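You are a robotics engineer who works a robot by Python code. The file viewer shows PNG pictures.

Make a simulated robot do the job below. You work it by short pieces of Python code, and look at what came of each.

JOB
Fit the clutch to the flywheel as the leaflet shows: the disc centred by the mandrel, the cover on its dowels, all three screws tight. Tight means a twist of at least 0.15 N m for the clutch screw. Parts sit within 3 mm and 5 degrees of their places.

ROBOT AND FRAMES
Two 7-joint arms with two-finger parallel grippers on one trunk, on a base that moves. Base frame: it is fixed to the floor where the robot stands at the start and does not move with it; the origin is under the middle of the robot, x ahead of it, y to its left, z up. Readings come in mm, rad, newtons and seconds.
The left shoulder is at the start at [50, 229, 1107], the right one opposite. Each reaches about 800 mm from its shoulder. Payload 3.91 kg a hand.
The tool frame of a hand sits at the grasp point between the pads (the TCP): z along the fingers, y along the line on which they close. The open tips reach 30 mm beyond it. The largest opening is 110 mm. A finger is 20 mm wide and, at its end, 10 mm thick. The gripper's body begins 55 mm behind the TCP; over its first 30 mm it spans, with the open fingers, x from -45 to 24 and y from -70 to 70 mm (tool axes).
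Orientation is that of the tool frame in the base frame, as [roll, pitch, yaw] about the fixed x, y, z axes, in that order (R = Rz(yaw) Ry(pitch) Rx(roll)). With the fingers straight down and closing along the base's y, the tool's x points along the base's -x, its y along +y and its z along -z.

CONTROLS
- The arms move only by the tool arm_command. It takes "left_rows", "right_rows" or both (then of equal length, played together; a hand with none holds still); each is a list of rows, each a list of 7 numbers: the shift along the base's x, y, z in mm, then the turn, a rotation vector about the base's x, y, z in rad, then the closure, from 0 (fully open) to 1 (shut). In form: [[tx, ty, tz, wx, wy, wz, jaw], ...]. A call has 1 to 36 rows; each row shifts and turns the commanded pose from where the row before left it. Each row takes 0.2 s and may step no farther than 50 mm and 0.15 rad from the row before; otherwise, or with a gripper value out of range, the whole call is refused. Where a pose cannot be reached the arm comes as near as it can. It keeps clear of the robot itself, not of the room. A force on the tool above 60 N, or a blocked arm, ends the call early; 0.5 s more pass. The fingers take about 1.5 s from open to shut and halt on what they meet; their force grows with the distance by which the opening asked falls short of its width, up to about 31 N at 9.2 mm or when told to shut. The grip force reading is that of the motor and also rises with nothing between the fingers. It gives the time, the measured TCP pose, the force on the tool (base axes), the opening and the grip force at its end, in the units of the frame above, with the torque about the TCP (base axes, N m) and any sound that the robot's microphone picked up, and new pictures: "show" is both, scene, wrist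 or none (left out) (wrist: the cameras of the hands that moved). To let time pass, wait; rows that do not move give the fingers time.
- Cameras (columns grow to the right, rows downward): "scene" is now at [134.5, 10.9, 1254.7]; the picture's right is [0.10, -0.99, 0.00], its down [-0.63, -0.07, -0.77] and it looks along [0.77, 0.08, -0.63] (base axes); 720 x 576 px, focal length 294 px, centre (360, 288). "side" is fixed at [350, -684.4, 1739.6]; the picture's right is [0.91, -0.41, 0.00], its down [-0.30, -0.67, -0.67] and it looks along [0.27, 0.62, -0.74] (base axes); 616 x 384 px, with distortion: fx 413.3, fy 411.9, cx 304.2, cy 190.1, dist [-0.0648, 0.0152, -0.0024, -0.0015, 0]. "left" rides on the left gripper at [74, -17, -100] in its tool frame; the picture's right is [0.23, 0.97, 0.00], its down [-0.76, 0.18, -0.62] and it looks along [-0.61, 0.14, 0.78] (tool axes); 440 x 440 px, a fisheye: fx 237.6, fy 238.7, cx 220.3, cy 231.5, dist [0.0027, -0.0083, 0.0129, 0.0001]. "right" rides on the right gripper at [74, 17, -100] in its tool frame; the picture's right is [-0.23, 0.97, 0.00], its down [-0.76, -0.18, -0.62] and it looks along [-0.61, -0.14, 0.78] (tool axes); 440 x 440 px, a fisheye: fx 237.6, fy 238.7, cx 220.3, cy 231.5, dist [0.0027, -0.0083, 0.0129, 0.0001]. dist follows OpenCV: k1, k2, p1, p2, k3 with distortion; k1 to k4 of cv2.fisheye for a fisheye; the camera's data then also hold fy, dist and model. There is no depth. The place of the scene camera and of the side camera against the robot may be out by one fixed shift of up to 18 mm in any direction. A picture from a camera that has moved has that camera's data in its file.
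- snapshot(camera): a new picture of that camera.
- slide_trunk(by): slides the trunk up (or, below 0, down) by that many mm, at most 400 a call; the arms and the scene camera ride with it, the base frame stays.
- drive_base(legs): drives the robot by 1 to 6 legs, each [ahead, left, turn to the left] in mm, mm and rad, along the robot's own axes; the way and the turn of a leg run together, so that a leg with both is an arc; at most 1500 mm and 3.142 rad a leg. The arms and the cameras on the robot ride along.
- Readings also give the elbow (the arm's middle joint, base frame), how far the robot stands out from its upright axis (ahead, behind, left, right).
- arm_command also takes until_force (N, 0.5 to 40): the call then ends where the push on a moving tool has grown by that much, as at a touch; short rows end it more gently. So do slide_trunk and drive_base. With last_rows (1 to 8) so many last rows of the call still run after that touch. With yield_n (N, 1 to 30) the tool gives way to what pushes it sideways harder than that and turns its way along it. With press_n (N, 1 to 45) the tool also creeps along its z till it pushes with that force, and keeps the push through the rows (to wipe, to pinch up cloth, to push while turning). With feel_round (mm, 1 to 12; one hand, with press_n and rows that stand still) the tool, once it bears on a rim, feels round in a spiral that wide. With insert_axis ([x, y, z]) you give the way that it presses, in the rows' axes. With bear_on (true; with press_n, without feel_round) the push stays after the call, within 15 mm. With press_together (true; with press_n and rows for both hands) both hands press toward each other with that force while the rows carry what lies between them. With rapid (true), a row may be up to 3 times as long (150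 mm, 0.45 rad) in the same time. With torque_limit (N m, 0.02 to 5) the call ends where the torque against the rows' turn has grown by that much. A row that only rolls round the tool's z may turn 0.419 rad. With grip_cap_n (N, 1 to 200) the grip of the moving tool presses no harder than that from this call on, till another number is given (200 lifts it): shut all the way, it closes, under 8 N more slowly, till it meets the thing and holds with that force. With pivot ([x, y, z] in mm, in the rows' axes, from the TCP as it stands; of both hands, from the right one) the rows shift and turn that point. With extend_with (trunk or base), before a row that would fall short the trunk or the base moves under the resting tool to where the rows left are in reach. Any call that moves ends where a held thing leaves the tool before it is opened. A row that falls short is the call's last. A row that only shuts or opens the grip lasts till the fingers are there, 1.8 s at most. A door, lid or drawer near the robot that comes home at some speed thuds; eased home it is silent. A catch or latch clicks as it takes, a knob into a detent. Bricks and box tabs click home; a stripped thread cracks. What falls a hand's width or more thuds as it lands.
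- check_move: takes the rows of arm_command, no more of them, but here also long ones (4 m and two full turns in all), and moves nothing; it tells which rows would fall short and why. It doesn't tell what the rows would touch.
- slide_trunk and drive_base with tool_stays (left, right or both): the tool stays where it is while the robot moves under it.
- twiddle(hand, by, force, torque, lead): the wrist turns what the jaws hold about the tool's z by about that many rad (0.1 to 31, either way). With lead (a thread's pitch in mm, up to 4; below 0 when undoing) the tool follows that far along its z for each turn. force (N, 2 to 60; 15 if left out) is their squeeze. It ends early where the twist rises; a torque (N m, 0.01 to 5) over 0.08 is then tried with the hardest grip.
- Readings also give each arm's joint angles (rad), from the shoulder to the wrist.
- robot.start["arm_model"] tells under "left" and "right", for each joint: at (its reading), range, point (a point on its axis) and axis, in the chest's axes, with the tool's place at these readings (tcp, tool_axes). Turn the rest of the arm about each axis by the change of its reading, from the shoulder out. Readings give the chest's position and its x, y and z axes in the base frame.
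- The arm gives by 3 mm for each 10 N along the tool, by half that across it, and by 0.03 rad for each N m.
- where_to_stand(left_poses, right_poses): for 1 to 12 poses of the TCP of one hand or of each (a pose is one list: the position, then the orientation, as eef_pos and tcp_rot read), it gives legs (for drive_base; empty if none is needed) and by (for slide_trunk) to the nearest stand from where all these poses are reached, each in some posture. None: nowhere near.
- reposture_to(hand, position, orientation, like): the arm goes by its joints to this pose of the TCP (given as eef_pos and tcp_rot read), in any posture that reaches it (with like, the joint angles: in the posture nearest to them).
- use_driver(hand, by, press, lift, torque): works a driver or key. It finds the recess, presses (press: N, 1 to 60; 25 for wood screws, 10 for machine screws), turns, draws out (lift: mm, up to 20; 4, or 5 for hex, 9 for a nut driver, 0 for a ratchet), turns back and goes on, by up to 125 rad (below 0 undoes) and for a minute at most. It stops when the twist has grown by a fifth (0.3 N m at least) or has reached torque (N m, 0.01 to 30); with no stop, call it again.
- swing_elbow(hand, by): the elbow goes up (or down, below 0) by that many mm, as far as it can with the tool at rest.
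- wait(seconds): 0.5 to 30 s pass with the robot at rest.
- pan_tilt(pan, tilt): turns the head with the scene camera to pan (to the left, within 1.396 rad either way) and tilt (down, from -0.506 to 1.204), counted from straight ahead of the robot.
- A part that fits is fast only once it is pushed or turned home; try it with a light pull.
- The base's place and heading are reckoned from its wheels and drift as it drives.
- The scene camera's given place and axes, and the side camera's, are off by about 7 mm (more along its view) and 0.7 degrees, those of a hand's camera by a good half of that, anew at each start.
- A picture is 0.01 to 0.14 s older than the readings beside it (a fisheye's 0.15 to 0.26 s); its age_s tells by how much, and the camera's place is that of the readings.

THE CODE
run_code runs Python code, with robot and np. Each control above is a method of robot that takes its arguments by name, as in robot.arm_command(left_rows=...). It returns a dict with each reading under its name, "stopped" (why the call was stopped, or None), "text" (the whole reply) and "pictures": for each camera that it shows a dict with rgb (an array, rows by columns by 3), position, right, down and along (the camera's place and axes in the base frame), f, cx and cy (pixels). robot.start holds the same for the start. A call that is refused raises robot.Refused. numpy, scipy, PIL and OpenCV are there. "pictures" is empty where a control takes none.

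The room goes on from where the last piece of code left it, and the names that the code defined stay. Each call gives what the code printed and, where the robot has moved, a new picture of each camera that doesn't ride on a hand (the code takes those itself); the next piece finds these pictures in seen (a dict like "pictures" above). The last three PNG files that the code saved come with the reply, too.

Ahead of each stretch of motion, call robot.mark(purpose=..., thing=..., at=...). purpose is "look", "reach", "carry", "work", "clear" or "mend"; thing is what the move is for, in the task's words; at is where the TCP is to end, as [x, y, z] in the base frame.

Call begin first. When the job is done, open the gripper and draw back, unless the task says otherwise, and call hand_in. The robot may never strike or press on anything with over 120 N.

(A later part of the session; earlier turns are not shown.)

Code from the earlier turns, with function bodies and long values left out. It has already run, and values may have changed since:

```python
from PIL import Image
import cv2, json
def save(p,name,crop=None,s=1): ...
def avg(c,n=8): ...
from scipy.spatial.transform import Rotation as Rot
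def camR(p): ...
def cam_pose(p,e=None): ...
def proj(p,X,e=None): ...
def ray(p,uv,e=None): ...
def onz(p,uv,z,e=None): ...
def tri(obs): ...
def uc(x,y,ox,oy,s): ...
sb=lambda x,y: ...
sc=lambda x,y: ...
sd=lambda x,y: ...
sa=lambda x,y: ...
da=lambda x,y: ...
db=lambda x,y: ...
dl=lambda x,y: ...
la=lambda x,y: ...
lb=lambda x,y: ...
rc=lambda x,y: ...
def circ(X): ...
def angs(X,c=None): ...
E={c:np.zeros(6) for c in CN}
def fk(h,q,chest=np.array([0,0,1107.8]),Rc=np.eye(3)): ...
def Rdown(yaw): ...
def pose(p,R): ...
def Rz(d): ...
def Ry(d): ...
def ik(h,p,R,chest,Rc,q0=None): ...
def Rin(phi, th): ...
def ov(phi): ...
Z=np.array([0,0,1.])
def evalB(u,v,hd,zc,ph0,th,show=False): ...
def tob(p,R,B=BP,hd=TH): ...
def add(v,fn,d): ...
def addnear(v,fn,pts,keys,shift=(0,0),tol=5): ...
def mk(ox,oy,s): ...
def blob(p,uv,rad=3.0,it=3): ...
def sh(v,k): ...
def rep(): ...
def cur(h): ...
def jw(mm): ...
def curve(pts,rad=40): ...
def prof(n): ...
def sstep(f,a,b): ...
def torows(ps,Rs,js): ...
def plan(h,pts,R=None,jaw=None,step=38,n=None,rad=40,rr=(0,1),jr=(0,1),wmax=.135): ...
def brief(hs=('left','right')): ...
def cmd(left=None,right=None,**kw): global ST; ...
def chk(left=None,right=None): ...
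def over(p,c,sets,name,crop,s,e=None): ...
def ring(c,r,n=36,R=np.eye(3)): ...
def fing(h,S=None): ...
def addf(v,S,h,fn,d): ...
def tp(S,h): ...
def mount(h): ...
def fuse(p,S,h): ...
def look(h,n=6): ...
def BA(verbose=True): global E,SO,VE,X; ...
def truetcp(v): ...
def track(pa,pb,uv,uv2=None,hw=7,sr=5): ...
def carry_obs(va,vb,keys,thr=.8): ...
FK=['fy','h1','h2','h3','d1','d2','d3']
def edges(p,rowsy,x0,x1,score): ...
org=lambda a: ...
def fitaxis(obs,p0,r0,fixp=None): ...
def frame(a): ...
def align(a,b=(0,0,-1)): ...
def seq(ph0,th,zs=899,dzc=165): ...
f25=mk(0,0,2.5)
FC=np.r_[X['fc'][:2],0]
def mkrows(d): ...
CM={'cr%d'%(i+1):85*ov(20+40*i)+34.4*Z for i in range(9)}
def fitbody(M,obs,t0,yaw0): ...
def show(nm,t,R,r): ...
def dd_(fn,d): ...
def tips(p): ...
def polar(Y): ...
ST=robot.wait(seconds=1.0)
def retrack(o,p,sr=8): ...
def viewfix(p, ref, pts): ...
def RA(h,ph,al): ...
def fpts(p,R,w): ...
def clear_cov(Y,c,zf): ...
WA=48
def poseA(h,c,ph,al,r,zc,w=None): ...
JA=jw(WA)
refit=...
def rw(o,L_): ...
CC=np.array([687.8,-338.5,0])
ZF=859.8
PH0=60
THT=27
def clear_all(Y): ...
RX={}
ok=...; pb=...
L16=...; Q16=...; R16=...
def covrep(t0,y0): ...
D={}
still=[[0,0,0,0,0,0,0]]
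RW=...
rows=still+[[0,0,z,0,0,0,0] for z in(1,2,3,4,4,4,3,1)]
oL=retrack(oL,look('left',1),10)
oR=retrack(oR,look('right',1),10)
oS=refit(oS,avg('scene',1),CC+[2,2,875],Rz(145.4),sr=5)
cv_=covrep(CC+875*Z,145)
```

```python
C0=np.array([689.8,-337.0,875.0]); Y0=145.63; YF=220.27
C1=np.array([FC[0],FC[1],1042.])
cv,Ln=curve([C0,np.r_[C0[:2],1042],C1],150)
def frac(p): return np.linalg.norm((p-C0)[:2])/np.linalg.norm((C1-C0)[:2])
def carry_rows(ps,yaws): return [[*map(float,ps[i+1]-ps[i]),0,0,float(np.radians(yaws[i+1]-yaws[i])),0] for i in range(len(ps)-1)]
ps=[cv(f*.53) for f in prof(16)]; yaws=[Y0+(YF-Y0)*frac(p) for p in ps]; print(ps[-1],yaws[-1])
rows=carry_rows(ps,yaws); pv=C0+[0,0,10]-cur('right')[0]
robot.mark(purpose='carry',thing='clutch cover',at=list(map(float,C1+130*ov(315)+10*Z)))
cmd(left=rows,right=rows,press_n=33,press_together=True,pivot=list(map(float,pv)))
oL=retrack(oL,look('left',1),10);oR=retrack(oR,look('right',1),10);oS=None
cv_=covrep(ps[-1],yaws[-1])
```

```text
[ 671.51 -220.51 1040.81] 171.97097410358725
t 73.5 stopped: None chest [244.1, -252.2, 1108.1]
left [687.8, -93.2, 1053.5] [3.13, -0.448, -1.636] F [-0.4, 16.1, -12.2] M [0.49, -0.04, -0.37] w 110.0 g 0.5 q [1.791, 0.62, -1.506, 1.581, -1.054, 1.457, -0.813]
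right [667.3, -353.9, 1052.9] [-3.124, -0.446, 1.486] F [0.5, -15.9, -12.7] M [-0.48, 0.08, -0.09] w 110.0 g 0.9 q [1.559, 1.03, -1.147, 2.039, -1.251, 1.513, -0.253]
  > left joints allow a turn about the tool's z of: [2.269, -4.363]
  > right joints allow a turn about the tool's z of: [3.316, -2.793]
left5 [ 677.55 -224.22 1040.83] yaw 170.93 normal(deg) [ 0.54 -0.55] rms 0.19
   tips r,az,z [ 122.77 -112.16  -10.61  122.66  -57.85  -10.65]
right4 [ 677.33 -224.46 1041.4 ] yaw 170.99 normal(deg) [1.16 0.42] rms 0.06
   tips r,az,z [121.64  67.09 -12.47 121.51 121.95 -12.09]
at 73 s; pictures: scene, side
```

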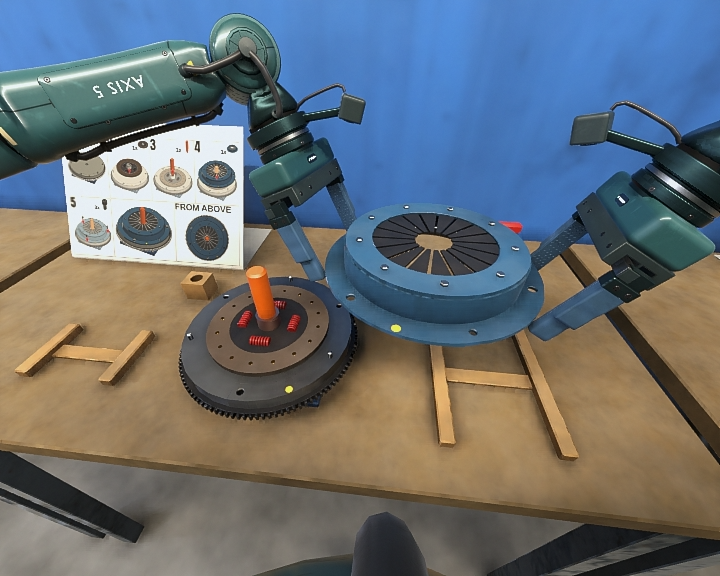

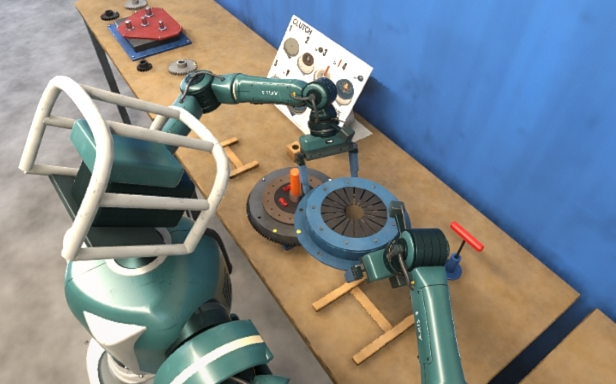

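```python
print(ST['text'])
cmd(left=still*5,right=still*5,press_n=36,press_together=True)
oL=retrack(oL,look('left',1),10);oR=retrack(oR,look('right',1),10)
cv_=covrep(ps[-1],yaws[-1])
```

```text
time: 73.5
left_eef_pos: [687.8, -93.2, 1053.5]
left_tcp_rot: [3.13, -0.448, -1.636]
left_force: [-0.4, 16.1, -12.2]
left_wrist_torque: [0.49, -0.04, -0.37]
left_width: 110.0
left_gripper_force: 0.5
left_joint angles: [1.791, 0.62, -1.506, 1.581, -1.054, 1.457, -0.813]
left_elbow: [473.6, 187.8, 1167.9]
right_eef_pos: [667.3, -353.9, 1052.9]
right_tcp_rot: [-3.124, -0.446, 1.486]
right_force: [0.5, -15.9, -12.7]
right_wrist_torque: [-0.48, 0.08, -0.09]
right_width: 110.0
right_gripper_force: 0.9
right_joint angles: [1.559, 1.03, -1.147, 2.039, -1.251, 1.513, -0.253]
right_elbow: [549.3, -691.4, 1113.3]
left joints allow a turn about the tool's z of: [2.269, -4.363]
right joints allow a turn about the tool's z of: [3.316, -2.793]
trunk travel left (down, up): [-327.0, 176.0]
robot x, y, heading: [238.6, -252.1, 0.171]
stands out: [544.0, 295.0, 456.0, 554.0]
chest position: [244.1, -252.2, 1108.1]
chest axes: [[0.9851, 0.1723, -0.0017], [-0.1723, 0.9851, 0.0002], [0.0017, 0.0001, 1.0]]
head pan, tilt: [0.103, 0.684]
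t 74.6 stopped: None chest [244.2, -252.2, 1108.1]
left [688.8, -92.2, 1053.7] [3.131, -0.429, -1.635] F [1.0, 35.5, -12.7] M [0.84, -0.15, -0.56] w 110.0 g 0.1 q [1.796, 0.611, -1.508, 1.574, -1.065, 1.47, -0.81]
right [667.8, -352.7, 1053.1] [-3.125, -0.426, 1.485] F [-0.6, -35.7, -12.2] M [-0.75, 0.15, 0.0] w 110.0 g 0.9 q [1.567, 1.012, -1.152, 2.03, -1.26, 1.532, -0.241]
  > left_mean force: [0.21, 31.8, -12.17]
  > right_mean force: [-0.22, -31.83, -12.41]
  > left joints allow a turn about the tool's z of: [2.269, -4.363]
  > right joints allow a turn about the tool's z of: [3.316, -2.793]
left5 [ 679.05 -223.3  1040.36] yaw 170.87 normal(deg) [ 0.68 -0.59] rms 0.16
   tips r,az,z [ 122.93 -112.14  -10.27  122.64  -57.88  -10.63]
right4 [ 678.06 -223.73 1041.41] yaw 170.96 normal(deg) [1.04 0.23] rms 0.11
   tips r,az,z [121.75  67.11 -12.34 121.73 121.89 -11.96]
at 75 s; pictures: scene, side
```

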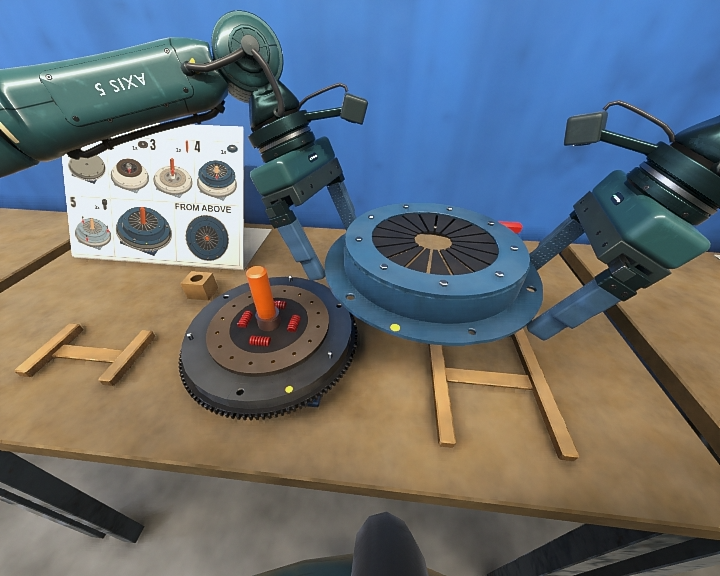

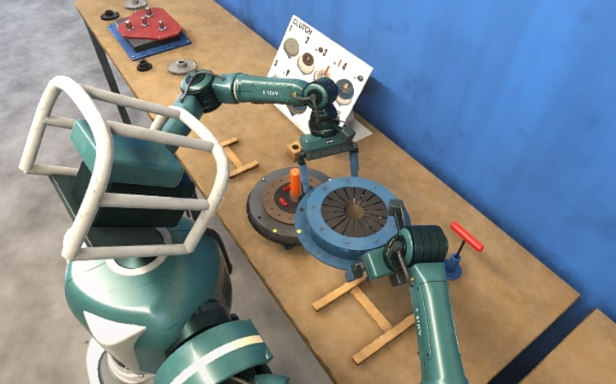

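```python
def covnow():
    a,b=cv_['left'],cv_['right']; t=(a[0]+b[0])/2; y=np.degrees(np.arctan2(a[1][1,0]+b[1][1,0],a[1][0,0]+b[1][0,0]))%360; return t,y
def squeeze():
    d=cur('left')[0]-cur('right')[0]; d/=np.linalg.norm(d); return (np.array(ST['left_force'])-ST['right_force'])@d/2
def stepto(f,n,pn=37,tail=0):
    global oL,oR,cv_
    t,y=covnow(); tg=t+(C1-t)*f; yg=y+(YF-y)*f
    fs=prof(n); rows=carry_rows([t+(tg-t)*k for k in fs],[y+(yg-y)*k for k in fs])+still*tail
    pv=t+[0,0,10]-cur('right')[0]; pv*=120/np.linalg.norm(pv)
    cmd(left=rows,right=rows,press_n=pn,press_together=True,pivot=list(map(float,pv))); print('target',tg,yg,'squeeze',squeeze())
    oL=retrack(oLr,look('left',1),10);oR=retrack(oRr,look('right',1),10); cv_=covrep(tg,yg)
oLr,oRr=oL,oR
stepto(.27,6)
```

```text
t 76.3 stopped: None chest [244.2, -252.0, 1108.1]
left [648.6, -37.5, 1053.2] [3.128, -0.44, -1.403] F [-5.8, 23.6, -12.4] M [0.7, -0.03, -0.37] w 110.0 g 0.3 q [1.815, 0.873, -1.503, 1.817, -1.094, 1.419, -0.599]
right [688.2, -295.1, 1054.9] [-3.122, -0.434, 1.716] F [5.5, -25.4, -11.8] M [-0.66, 0.03, -0.19] w 110.1 g 0.7 q [1.566, 0.784, -1.173, 1.84, -1.258, 1.566, -0.433]
  > left joints allow a turn about the tool's z of: [2.443, -4.014]
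  > right joints allow a turn about the tool's z of: [3.491, -2.618]
target [ 667.59 -165.03 1041.19] 184.24039561949462 squeeze 25.075436003501515
left5 [ 668.39 -166.56 1041.05] yaw -175.9 normal(deg) [ 0.97 -0.32] rms 0.22
   tips r,az,z [ 122.66 -112.19  -10.71  122.35  -57.79  -11.02]
right4 [ 668.46 -166.86 1043.18] yaw -175.69 normal(deg) [1.17 0.64] rms 0.11
   tips r,az,z [121.63  67.03 -12.47 121.63 121.91 -12.  ]
at 76 s; pictures: scene, side
```

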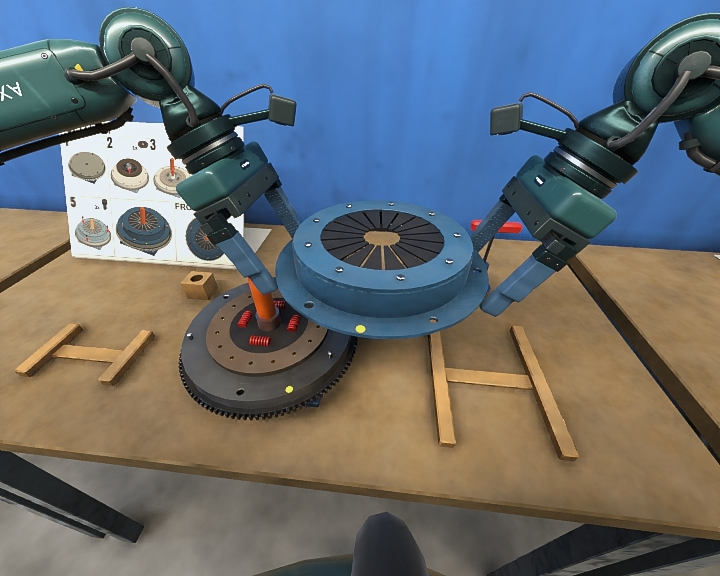

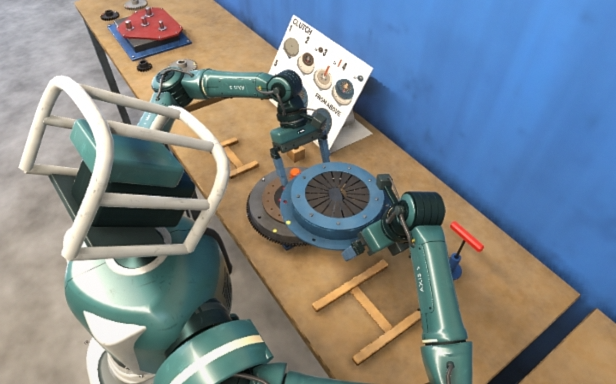

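```python
stepto(.36,9,38,2)
```

```text
t 79.0 stopped: None chest [243.2, -251.0, 1107.8]
left [608.1, 11.2, 1054.1] [3.13, -0.426, -1.169] F [-14.5, 35.2, -12.3] M [0.86, 0.2, -0.33] w 110.0 g 0.2 q [1.848, 1.096, -1.492, 2.0, -1.14, 1.422, -0.398]
right [707.6, -228.1, 1053.5] [-3.123, -0.423, 1.949] F [15.1, -35.6, -11.9] M [-0.82, -0.18, 0.22] w 110.0 g 0.9 q [1.583, 0.527, -1.204, 1.587, -1.267, 1.623, -0.653]
  > left_mean force: [-14.04, 34.24, -12.29]
  > right_mean force: [14.33, -34.27, -12.18]
  > left joints allow a turn about the tool's z of: [2.618, -3.491]
  > right joints allow a turn about the tool's z of: [4.363, -2.269]
target [ 657.46 -109.19 1042.07] 197.18875909512937 squeeze 38.36862009945334
left5 [ 657.73 -109.27 1041.37] yaw -162.27 normal(deg) [ 0.94 -0.01] rms 0.19
   tips r,az,z [ 122.63 -112.21  -10.4   122.65  -57.87  -10.77]
right4 [ 658.62 -108.66 1041.87] yaw -162.3 normal(deg) [1.   0.94] rms 0.15
   tips r,az,z [121.59  67.09 -12.38 121.79 121.89 -11.74]
at 79 s; pictures: scene, side
```

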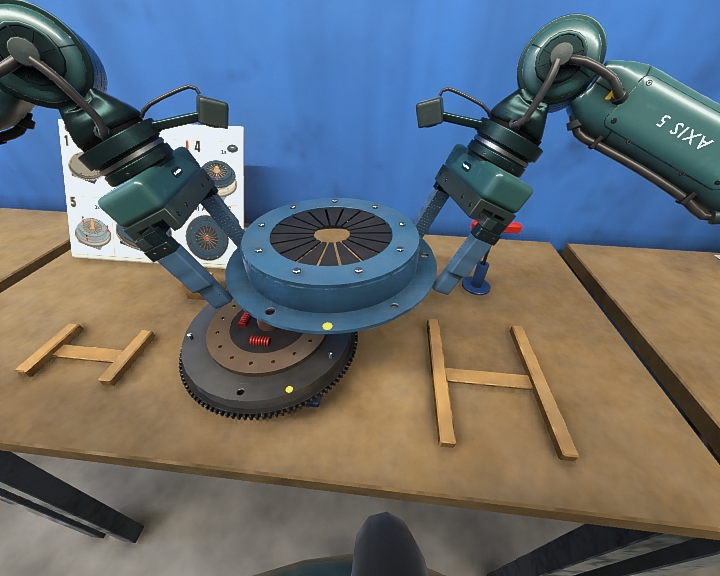

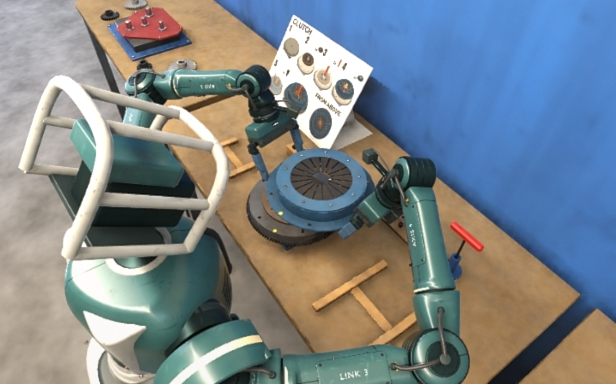

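```python
C1=np.array([FC[0],FC[1],1036.])
stepto(1.0,16,37,2)
Q17=avg('scene',1);D17=avg('side',2)
save(oL[0],'a.png',(0,0,440,330),2.5);save(oR[0],'b.png',(0,0,440,330),2.5);save(Q17,'c.png',(120,170,400,430),4.5)
```

```text
t 83.0 stopped: None chest [243.1, -250.7, 1107.8]
left [548.5, 87.5, 1050.0] [3.132, -0.427, -0.789] F [-24.8, 25.8, -12.4] M [0.65, 0.64, -0.31] w 110.0 g 0.1 q [1.868, 1.452, -1.449, 2.201, -1.21, 1.463, -0.162]
right [730.3, -100.5, 1046.9] [-3.126, -0.429, 2.331] F [25.8, -26.4, -12.8] M [-0.56, -0.51, 0.18] w 110.0 g 1.3 q [1.644, 0.012, -1.253, 0.925, -1.29, 1.728, -1.162]
  > left_mean force: [-25.53, 25.58, -11.86]
  > right_mean force: [25.64, -25.69, -12.34]
  > left joints allow a turn about the tool's z of: [2.793, -3.142]
  > right joints allow a turn about the tool's z of: [4.538, -1.745]
target [ 637.96   -6.92 1036.  ] 220.27 squeeze 36.34948140478217
left4 [ 639.79   -6.36 1036.53] yaw -140.37 normal(deg) [0.77 0.33] rms 0.13
   tips r,az,z [ 122.74 -112.21   -9.95  122.82  -57.94  -10.47]
right4 [ 640.21   -7.09 1035.8 ] yaw -140.45 normal(deg) [0.68 0.83] rms 0.17
   tips r,az,z [121.81  67.08 -12.   121.92 121.8  -11.55]
at 83 s; pictures: scene, side, a.png, b.png, c.png
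```

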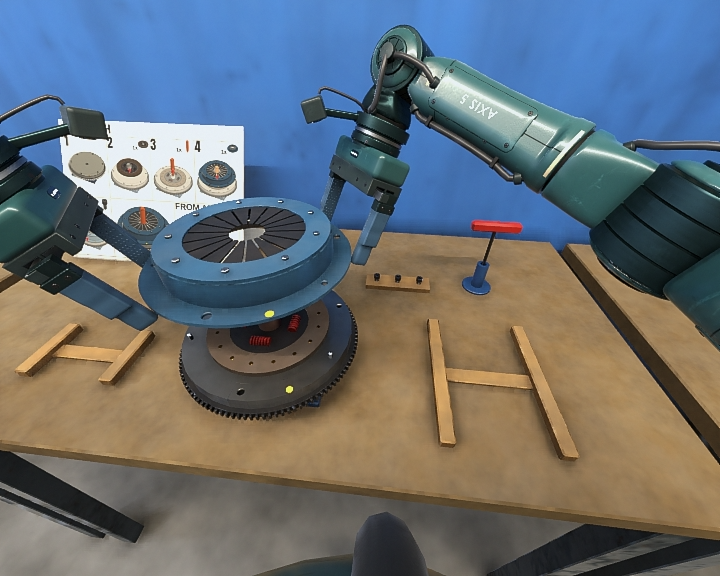

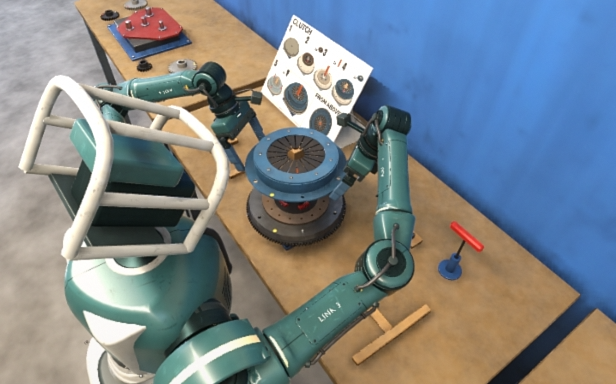

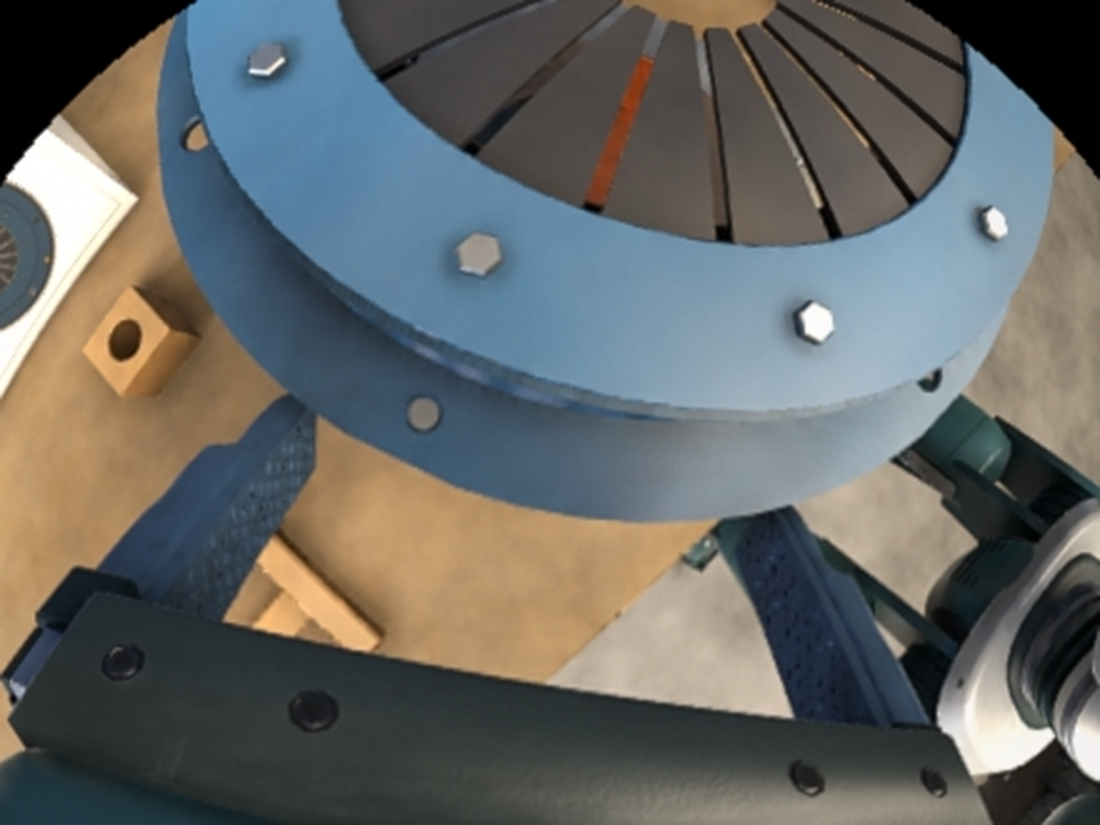

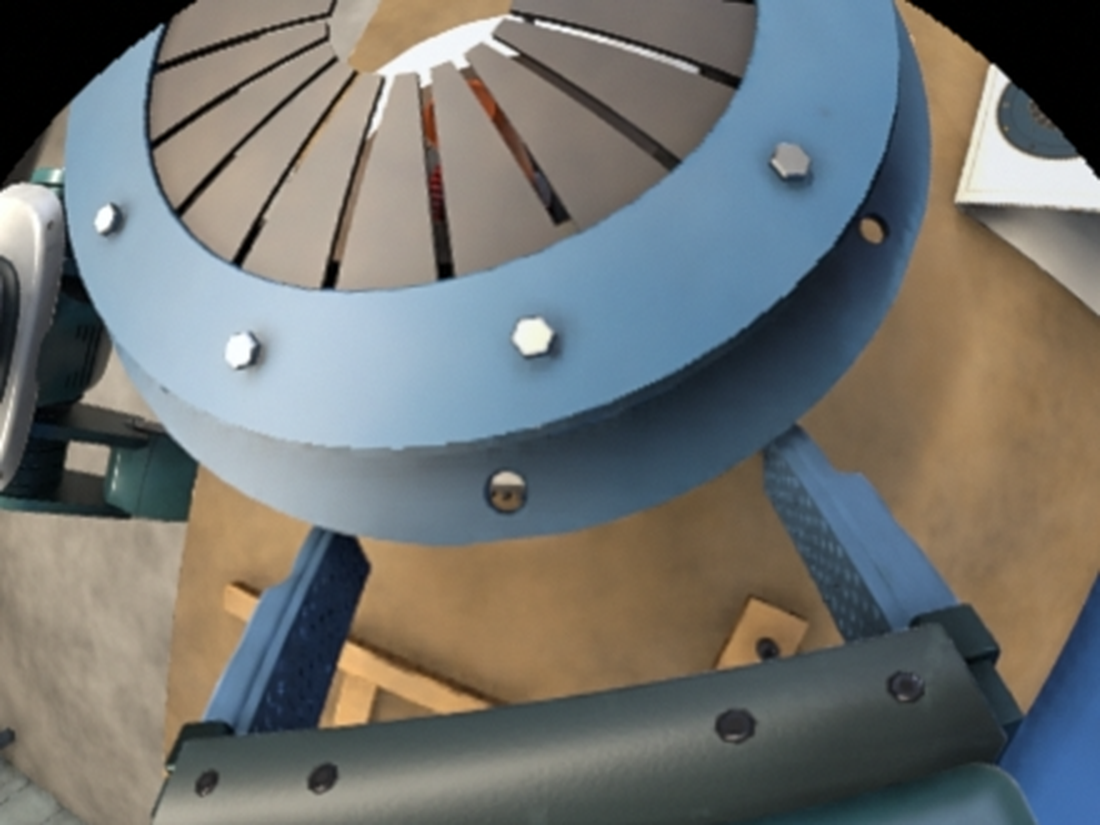

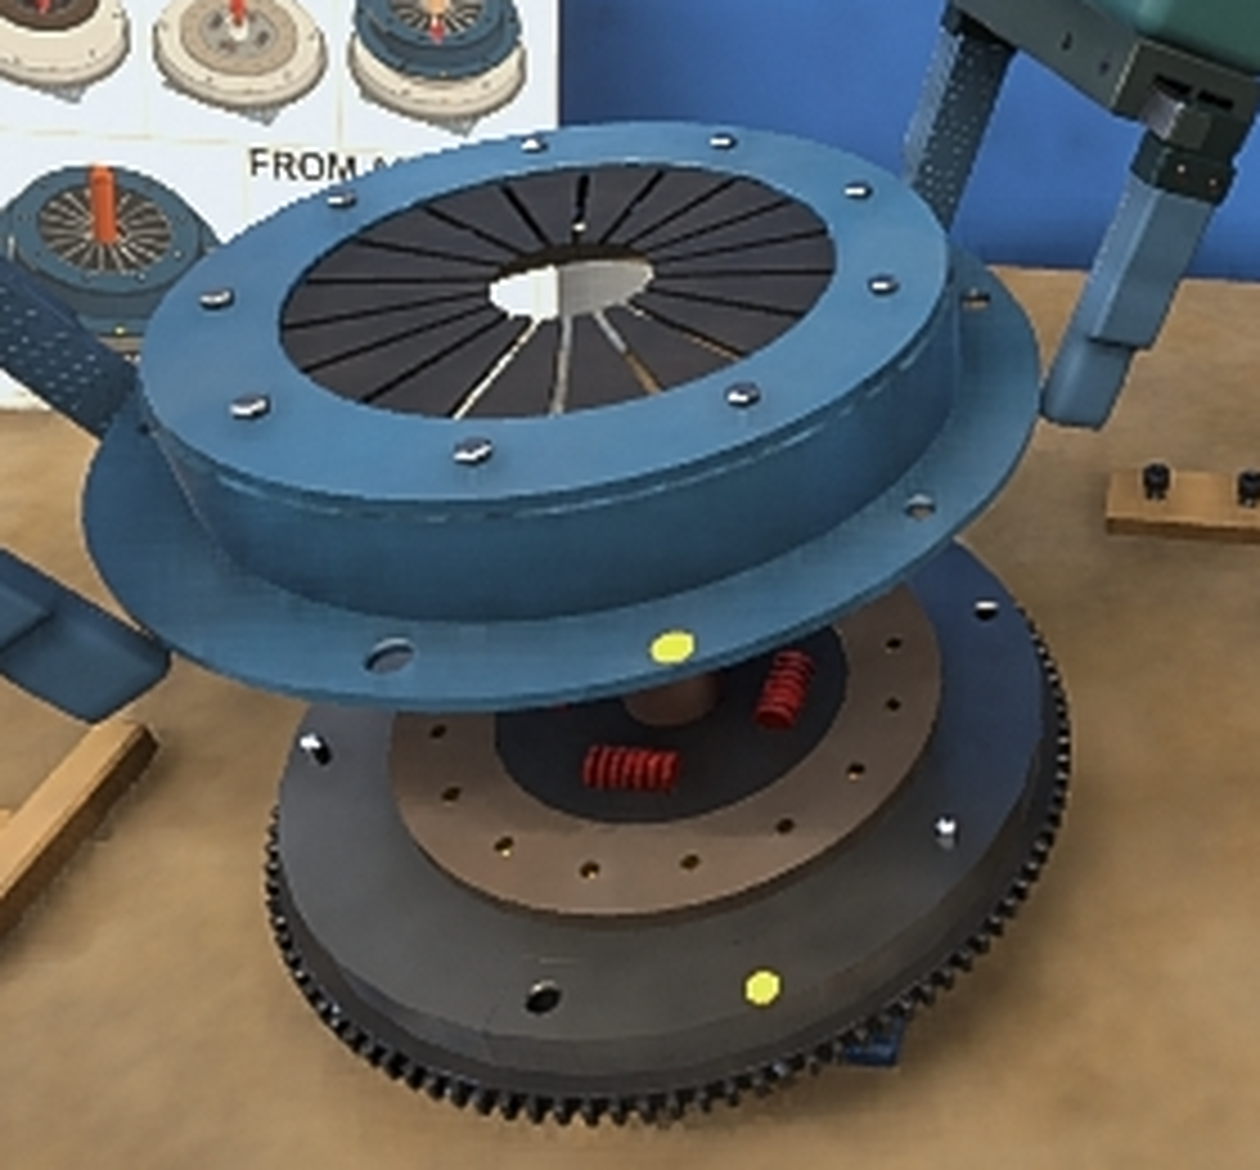

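```python
oS=(Q17,E['scene'],dd_(mk(120,170,4.5),{'cy':(672,647),'ca':(391,656),'cb':(919,506),'cc':(975,297),'cr1':(742,392),'cr2':(882,283),'cr3':(857,187),'cr4':(722,139),'cr5':(534,143),'cr6':(342,197),'cr7':(217,294),'cr8':(251,403),'cr9':(473,448)}))
cv_=covrep(C1,220)
t,R,r=fitbody(CM,[oL,oR,oS],C1,220); show('all',t,R,r)
def goto(t,R,tg,Rg,n,pn=34,tail=1,early=.4,**kw):
    global oL,oR,cv_
    rv=Rot.from_matrix(Rg@R.T).as_rotvec(); fs=prof(n); fe=np.clip(fs/early,0,1); d=tg-t
    rows=[[float(d[0]*b),float(d[1]*b),float(d[2]*a),*map(float,rv*b),0] for a,b in zip(np.diff(fs),np.diff(fe))]+still*tail
    pv=t+[0,0,10]-cur('right')[0]; pv*=118/np.linalg.norm(pv)
    cmd(left=rows,right=rows,press_n=pn,press_together=True,pivot=list(map(float,pv)),**kw); print('target',tg,'squeeze',squeeze())
    oL=retrack(oLr,look('left',2),10);oR=retrack(oRr,look('right',2),10)
if np.linalg.norm((t-C1)[:2])<5:
    robot.mark(purpose='carry',thing='clutch cover',at=[729,-100,938])
    tg=FC+926*Z
    goto(t,R,tg,Rz(YF),15,early=.3); oS=None
    cv_=covrep(tg,YF)
    Q18=avg('scene',2);D18=avg('side',2)
    fl=[[X[k] for k in FK],ring(X['fc'],125,72)]
    over(oL[0],'left',fl,'a.png',(0,0,440,330),2.5);over(oR[0],'right',fl,'b.png',(0,0,440,330),2.5);save(Q18,'c.png',(160,230,370,430),6)
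```

```text
left4 [ 639.79   -6.36 1036.53] yaw -140.37 normal(deg) [0.77 0.33] rms 0.13
   tips r,az,z [ 122.74 -112.21   -9.95  122.82  -57.94  -10.47]
right4 [ 640.21   -7.09 1035.8 ] yaw -140.45 normal(deg) [0.68 0.83] rms 0.17
   tips r,az,z [121.81  67.08 -12.   121.92 121.8  -11.55]
S13 [ 640.66   -6.03 1036.28] yaw -140.55 normal(deg) [0.26 0.28] rms 0.26
all [ 639.95   -6.57 1036.43] yaw -140.42 normal(deg) [0.63 0.31] rms 0.41
t 86.6 stopped: None chest [243.1, -250.7, 1107.8]
left [544.8, 85.9, 937.2] [3.141, -0.431, -0.779] F [-24.7, 22.8, -12.4] M [0.64, 0.48, -0.34] w 110.1 g 0.1 q [1.613, 1.539, -1.6, 2.311, -1.482, 1.154, -0.194]
right [730.1, -98.6, 935.5] [-3.136, -0.425, 2.352] F [23.9, -23.2, -11.8] M [-0.6, -0.43, 0.14] w 110.1 g 0.8 q [1.457, 0.058, -1.34, 1.025, -1.386, 1.56, -1.216]
  > left joints allow a turn about the tool's z of: [2.793, -3.142]
  > right joints allow a turn about the tool's z of: [4.363, -1.745]
target [637.96  -6.92 926.  ] squeeze 33.445403933294735
left4 [637.7   -6.38 924.97] yaw -139.46 normal(deg) [-0.29  0.02] rms 0.2
   tips r,az,z [ 122.67 -112.08  -10.61  123.1   -57.81  -10.25]
right4 [638.4   -7.18 924.77] yaw -139.45 normal(deg) [0.07 0.56] rms 0.15
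   tips r,az,z [121.77  67.   -12.23 121.8  121.8  -11.91]
at 87 s; pictures: scene, side, a.png, b.png, c.png
```

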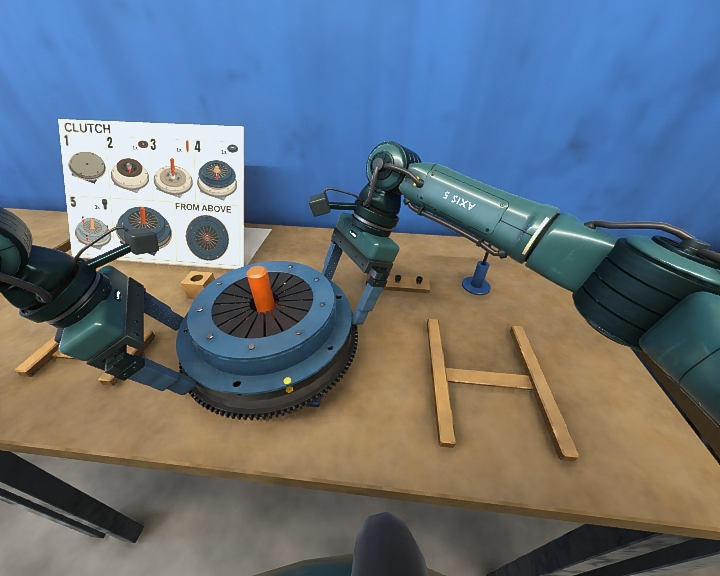

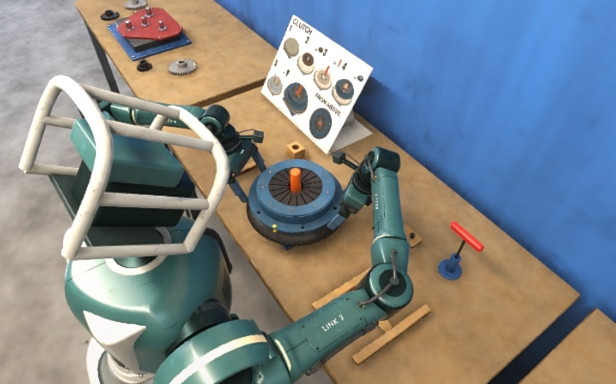

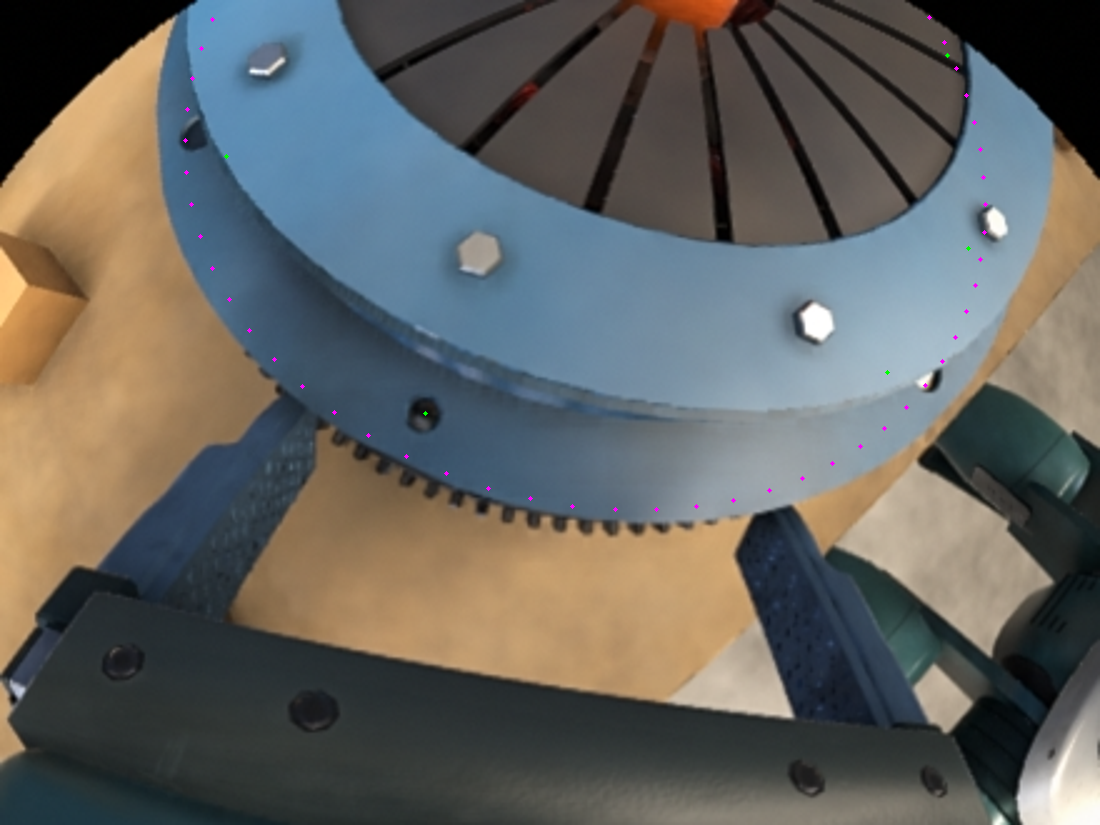

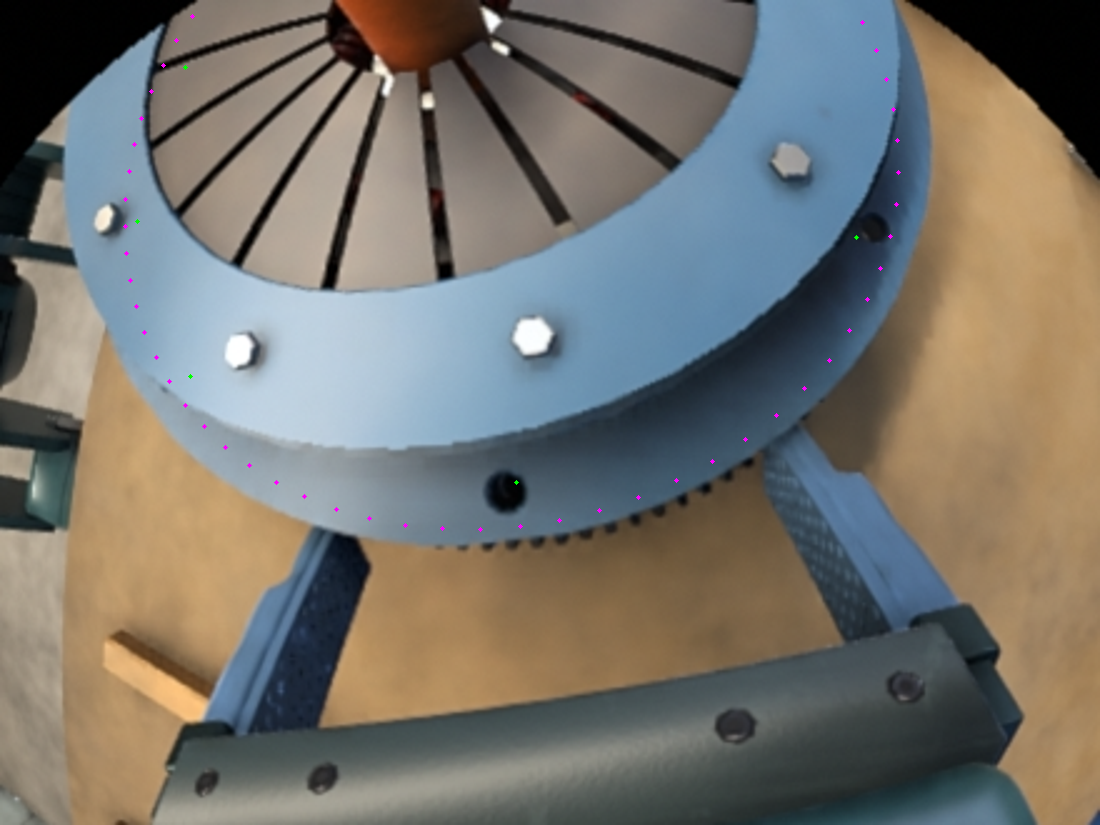

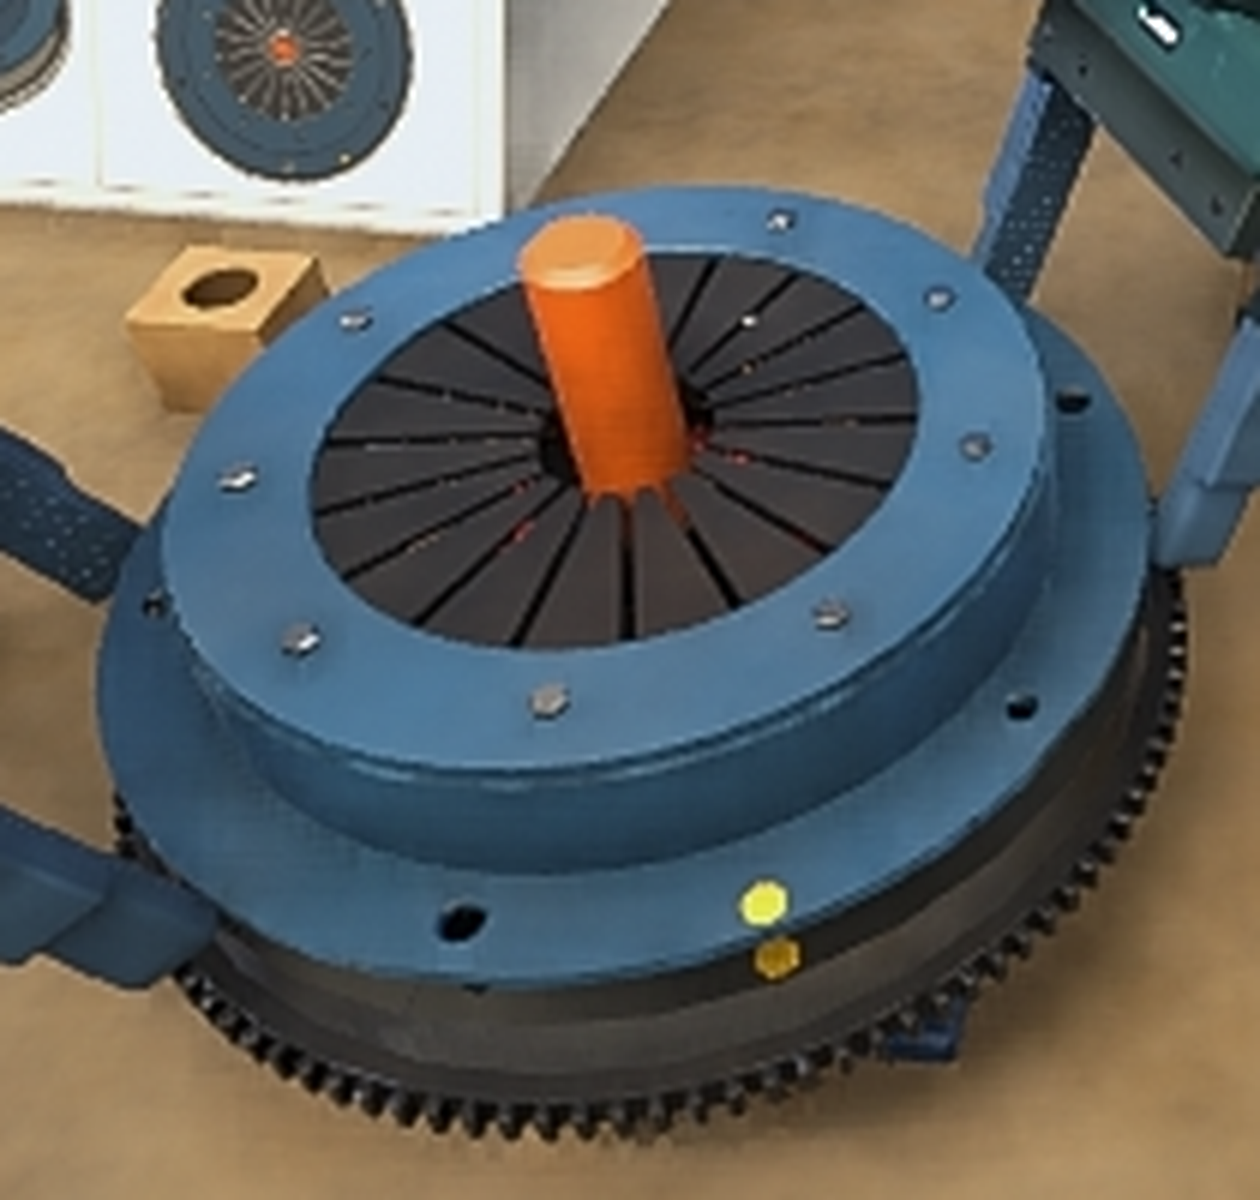

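```python
SP2=[((446,441),856),((476,288),846),((483,263),901),((420,280),860),((398,278),860),((316,403),850),((563,250),842),((183,284),880),((250,415),880),((290,411),880),((215,409),880),((330,388),880),((73,257),842)]
e,n=viewfix(Q18,'scene1',SP2); print(n,e-E['scene'],(proj(Q18,X['fy'],e)-[160,230])*6)
oS=(Q18,e,dd_(mk(160,230,6),{'cy':(764,903),'ca':(463,921),'cb':(1021,706),'cc':(1073,399),'cr1':(830,613),'cr2':(975,445),'cr3':(938,297),'cr4':(780,218),'cr6':(355,318),'cr7':(237,476),'cr8':(300,638),'cr9':(549,699)}))
cv_=covrep(tg,YF)
def zoom(p,uv,hw=14,s=24,gam=.5,marks=()):
    x0,y0=int(uv[0])-hw,int(uv[1])-hw; a=p['rgb'][y0:y0+2*hw,x0:x0+2*hw].astype(np.float32)
    a=cv2.resize(a,None,fx=s,fy=s,interpolation=cv2.INTER_CUBIC); a=(np.clip(a/a.max(),0,1)**gam*255).astype(np.uint8)
    cols=[(0,255,0),(255,0,255),(255,255,0)]
    for i,m in enumerate(marks):
        for u in (np.atleast_2d(m)-[x0,y0])*s: cv2.circle(a,(int(u[0]),int(u[1])),2,cols[i%3],-1)
    return a
Lh=look('left',12);Rh=look('right',12)
tl,Rl,_=cv_['left'];tr,Rr_,_=cv_['right']
a=zoom(Lh,f25(424,414),marks=[proj(Lh,ring(tl+Rl@CM['cd'],3.6,24),E['left']),proj(Lh,ring(tl+Rl@CM['cd']-12*Z,2,12),E['left'])])
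b=zoom(Rh,f25(506,492),marks=[proj(Rh,ring(tr+Rr_@CM['cc'],4.5,24),E['right']),proj(Rh,ring(tr+Rr_@CM['cc']-19.5*Z,4.5,24),E['right'])])
Image.fromarray(np.hstack([a,b])).save('a.png')
```

```text
7 [-0.05 -0.21  0.17 -0.   -0.   -0.  ] [[776.51 955.1 ]]
left4 [637.7   -6.38 924.97] yaw -139.46 normal(deg) [-0.29  0.02] rms 0.2
   tips r,az,z [ 122.67 -112.08  -10.61  123.1   -57.81  -10.25]
right4 [638.4   -7.18 924.77] yaw -139.45 normal(deg) [0.07 0.56] rms 0.15
   tips r,az,z [121.77  67.   -12.23 121.8  121.8  -11.91]
S12 [637.97  -6.45 924.43] yaw -139.49 normal(deg) [-0.2   0.03] rms 0.18
at 87 s; pictures: a.png
```

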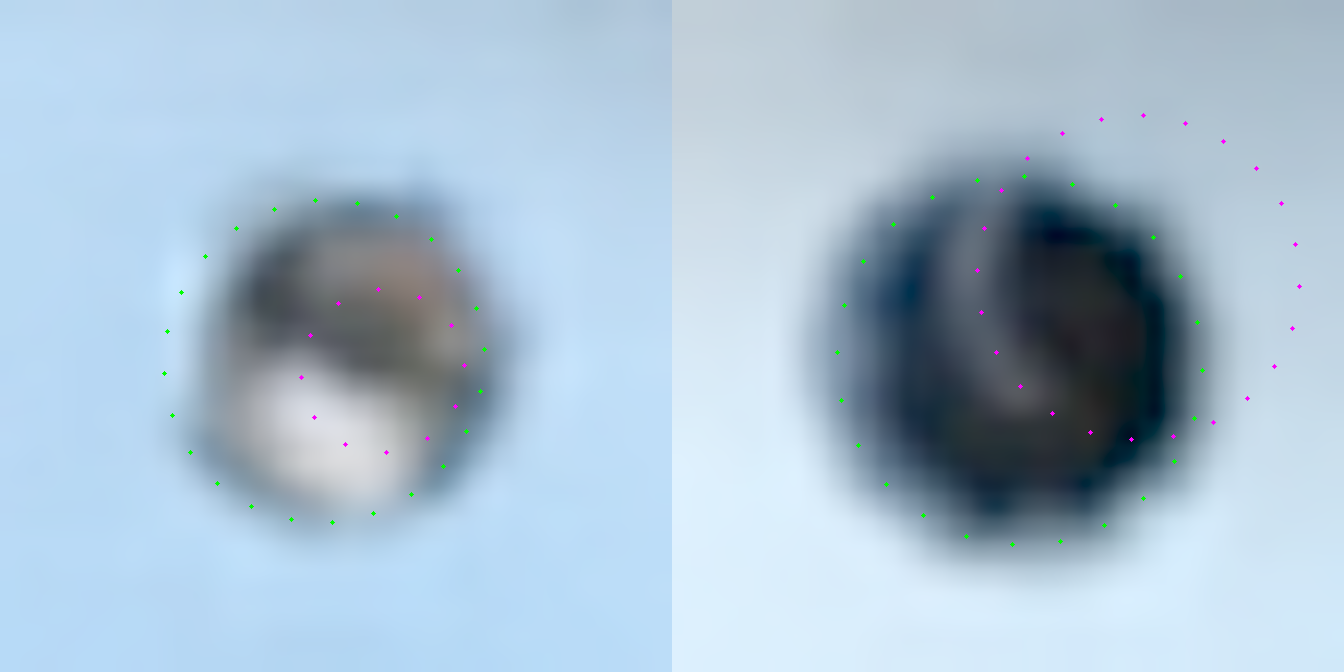

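```python
def measure(tg):
    global oS,cv_,QQ
    QQ=avg('scene',2); e,n=viewfix(QQ,'scene1',SP2)
    oS=refit((oSr[0],e,oSr[2]),QQ,tg,Rz(YF),sr=4); cv_=covrep(tg,YF)
    Lh=look('left',10);Rh=look('right',10)
    tl,Rl,_=cv_['left'];tr,Rr_,_=cv_['right']; z=cv_['S'][0][2]
    a=zoom(Lh,f25(424,414),marks=[proj(Lh,ring(tl+Rl@CM['cd'],3.6,24),E['left']),proj(Lh,ring(tl+Rl@CM['cd']-(z-913.5)*Z,2,12),E['left'])])
    b=zoom(Rh,f25(506,492),marks=[proj(Rh,ring(tr+Rr_@CM['cc'],4.5,24),E['right']),proj(Rh,ring(tr+Rr_@CM['cc']-(z-905.4)*Z,4.5,24),E['right'])])
    Image.fromarray(np.hstack([a,b])).save('a.png'); save(QQ,'c.png',(160,230,370,430),6)
oSr=oS; YF=220.24
tg=FC+920.3*Z
robot.mark(purpose='carry',thing='clutch cover',at=[730,-99,931])
goto(np.array([638.0,-6.6,924.6]),Rz(220.52),tg,Rz(YF),5,pn=20,tail=3,early=.9)
measure(tg)
```

```text
t 88.3 stopped: None chest [243.1, -250.7, 1107.8]
left [543.8, 85.7, 933.9] [-3.141, -0.445, -0.777] F [-14.7, 14.2, -13.3] M [0.5, 0.33, -0.23] w 110.1 g 0.3 q [1.599, 1.555, -1.606, 2.32, -1.491, 1.126, -0.204]
right [729.4, -99.6, 932.6] [-3.136, -0.437, 2.354] F [14.9, -13.0, -12.3] M [-0.48, -0.29, -0.02] w 110.1 g 1.2 q [1.445, 0.061, -1.34, 1.028, -1.382, 1.55, -1.223]
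  > left_mean force: [-14.39, 13.18, -12.45]
  > right_mean force: [14.74, -13.36, -12.47]
  > left joints allow a turn about the tool's z of: [2.793, -3.142]
  > right joints allow a turn about the tool's z of: [4.363, -1.745]
target [637.96  -6.92 920.3 ] squeeze 20.07978726559457
left4 [636.91  -6.17 920.94] yaw -139.36 normal(deg) [ 0.24 -0.22] rms 0.26
   tips r,az,z [ 122.44 -112.25  -10.52  122.61  -57.8   -10.68]
right4 [637.53  -7.56 920.78] yaw -139.48 normal(deg) [-0.09  0.74] rms 0.12
   tips r,az,z [121.61  66.98 -12.4  121.49 121.9  -12.02]
S7 [635.75  -7.06 921.58] yaw -139.42 normal(deg) [-0.14  0.1 ] rms 0.17
at 88 s; pictures: scene, side, a.png, c.png
```

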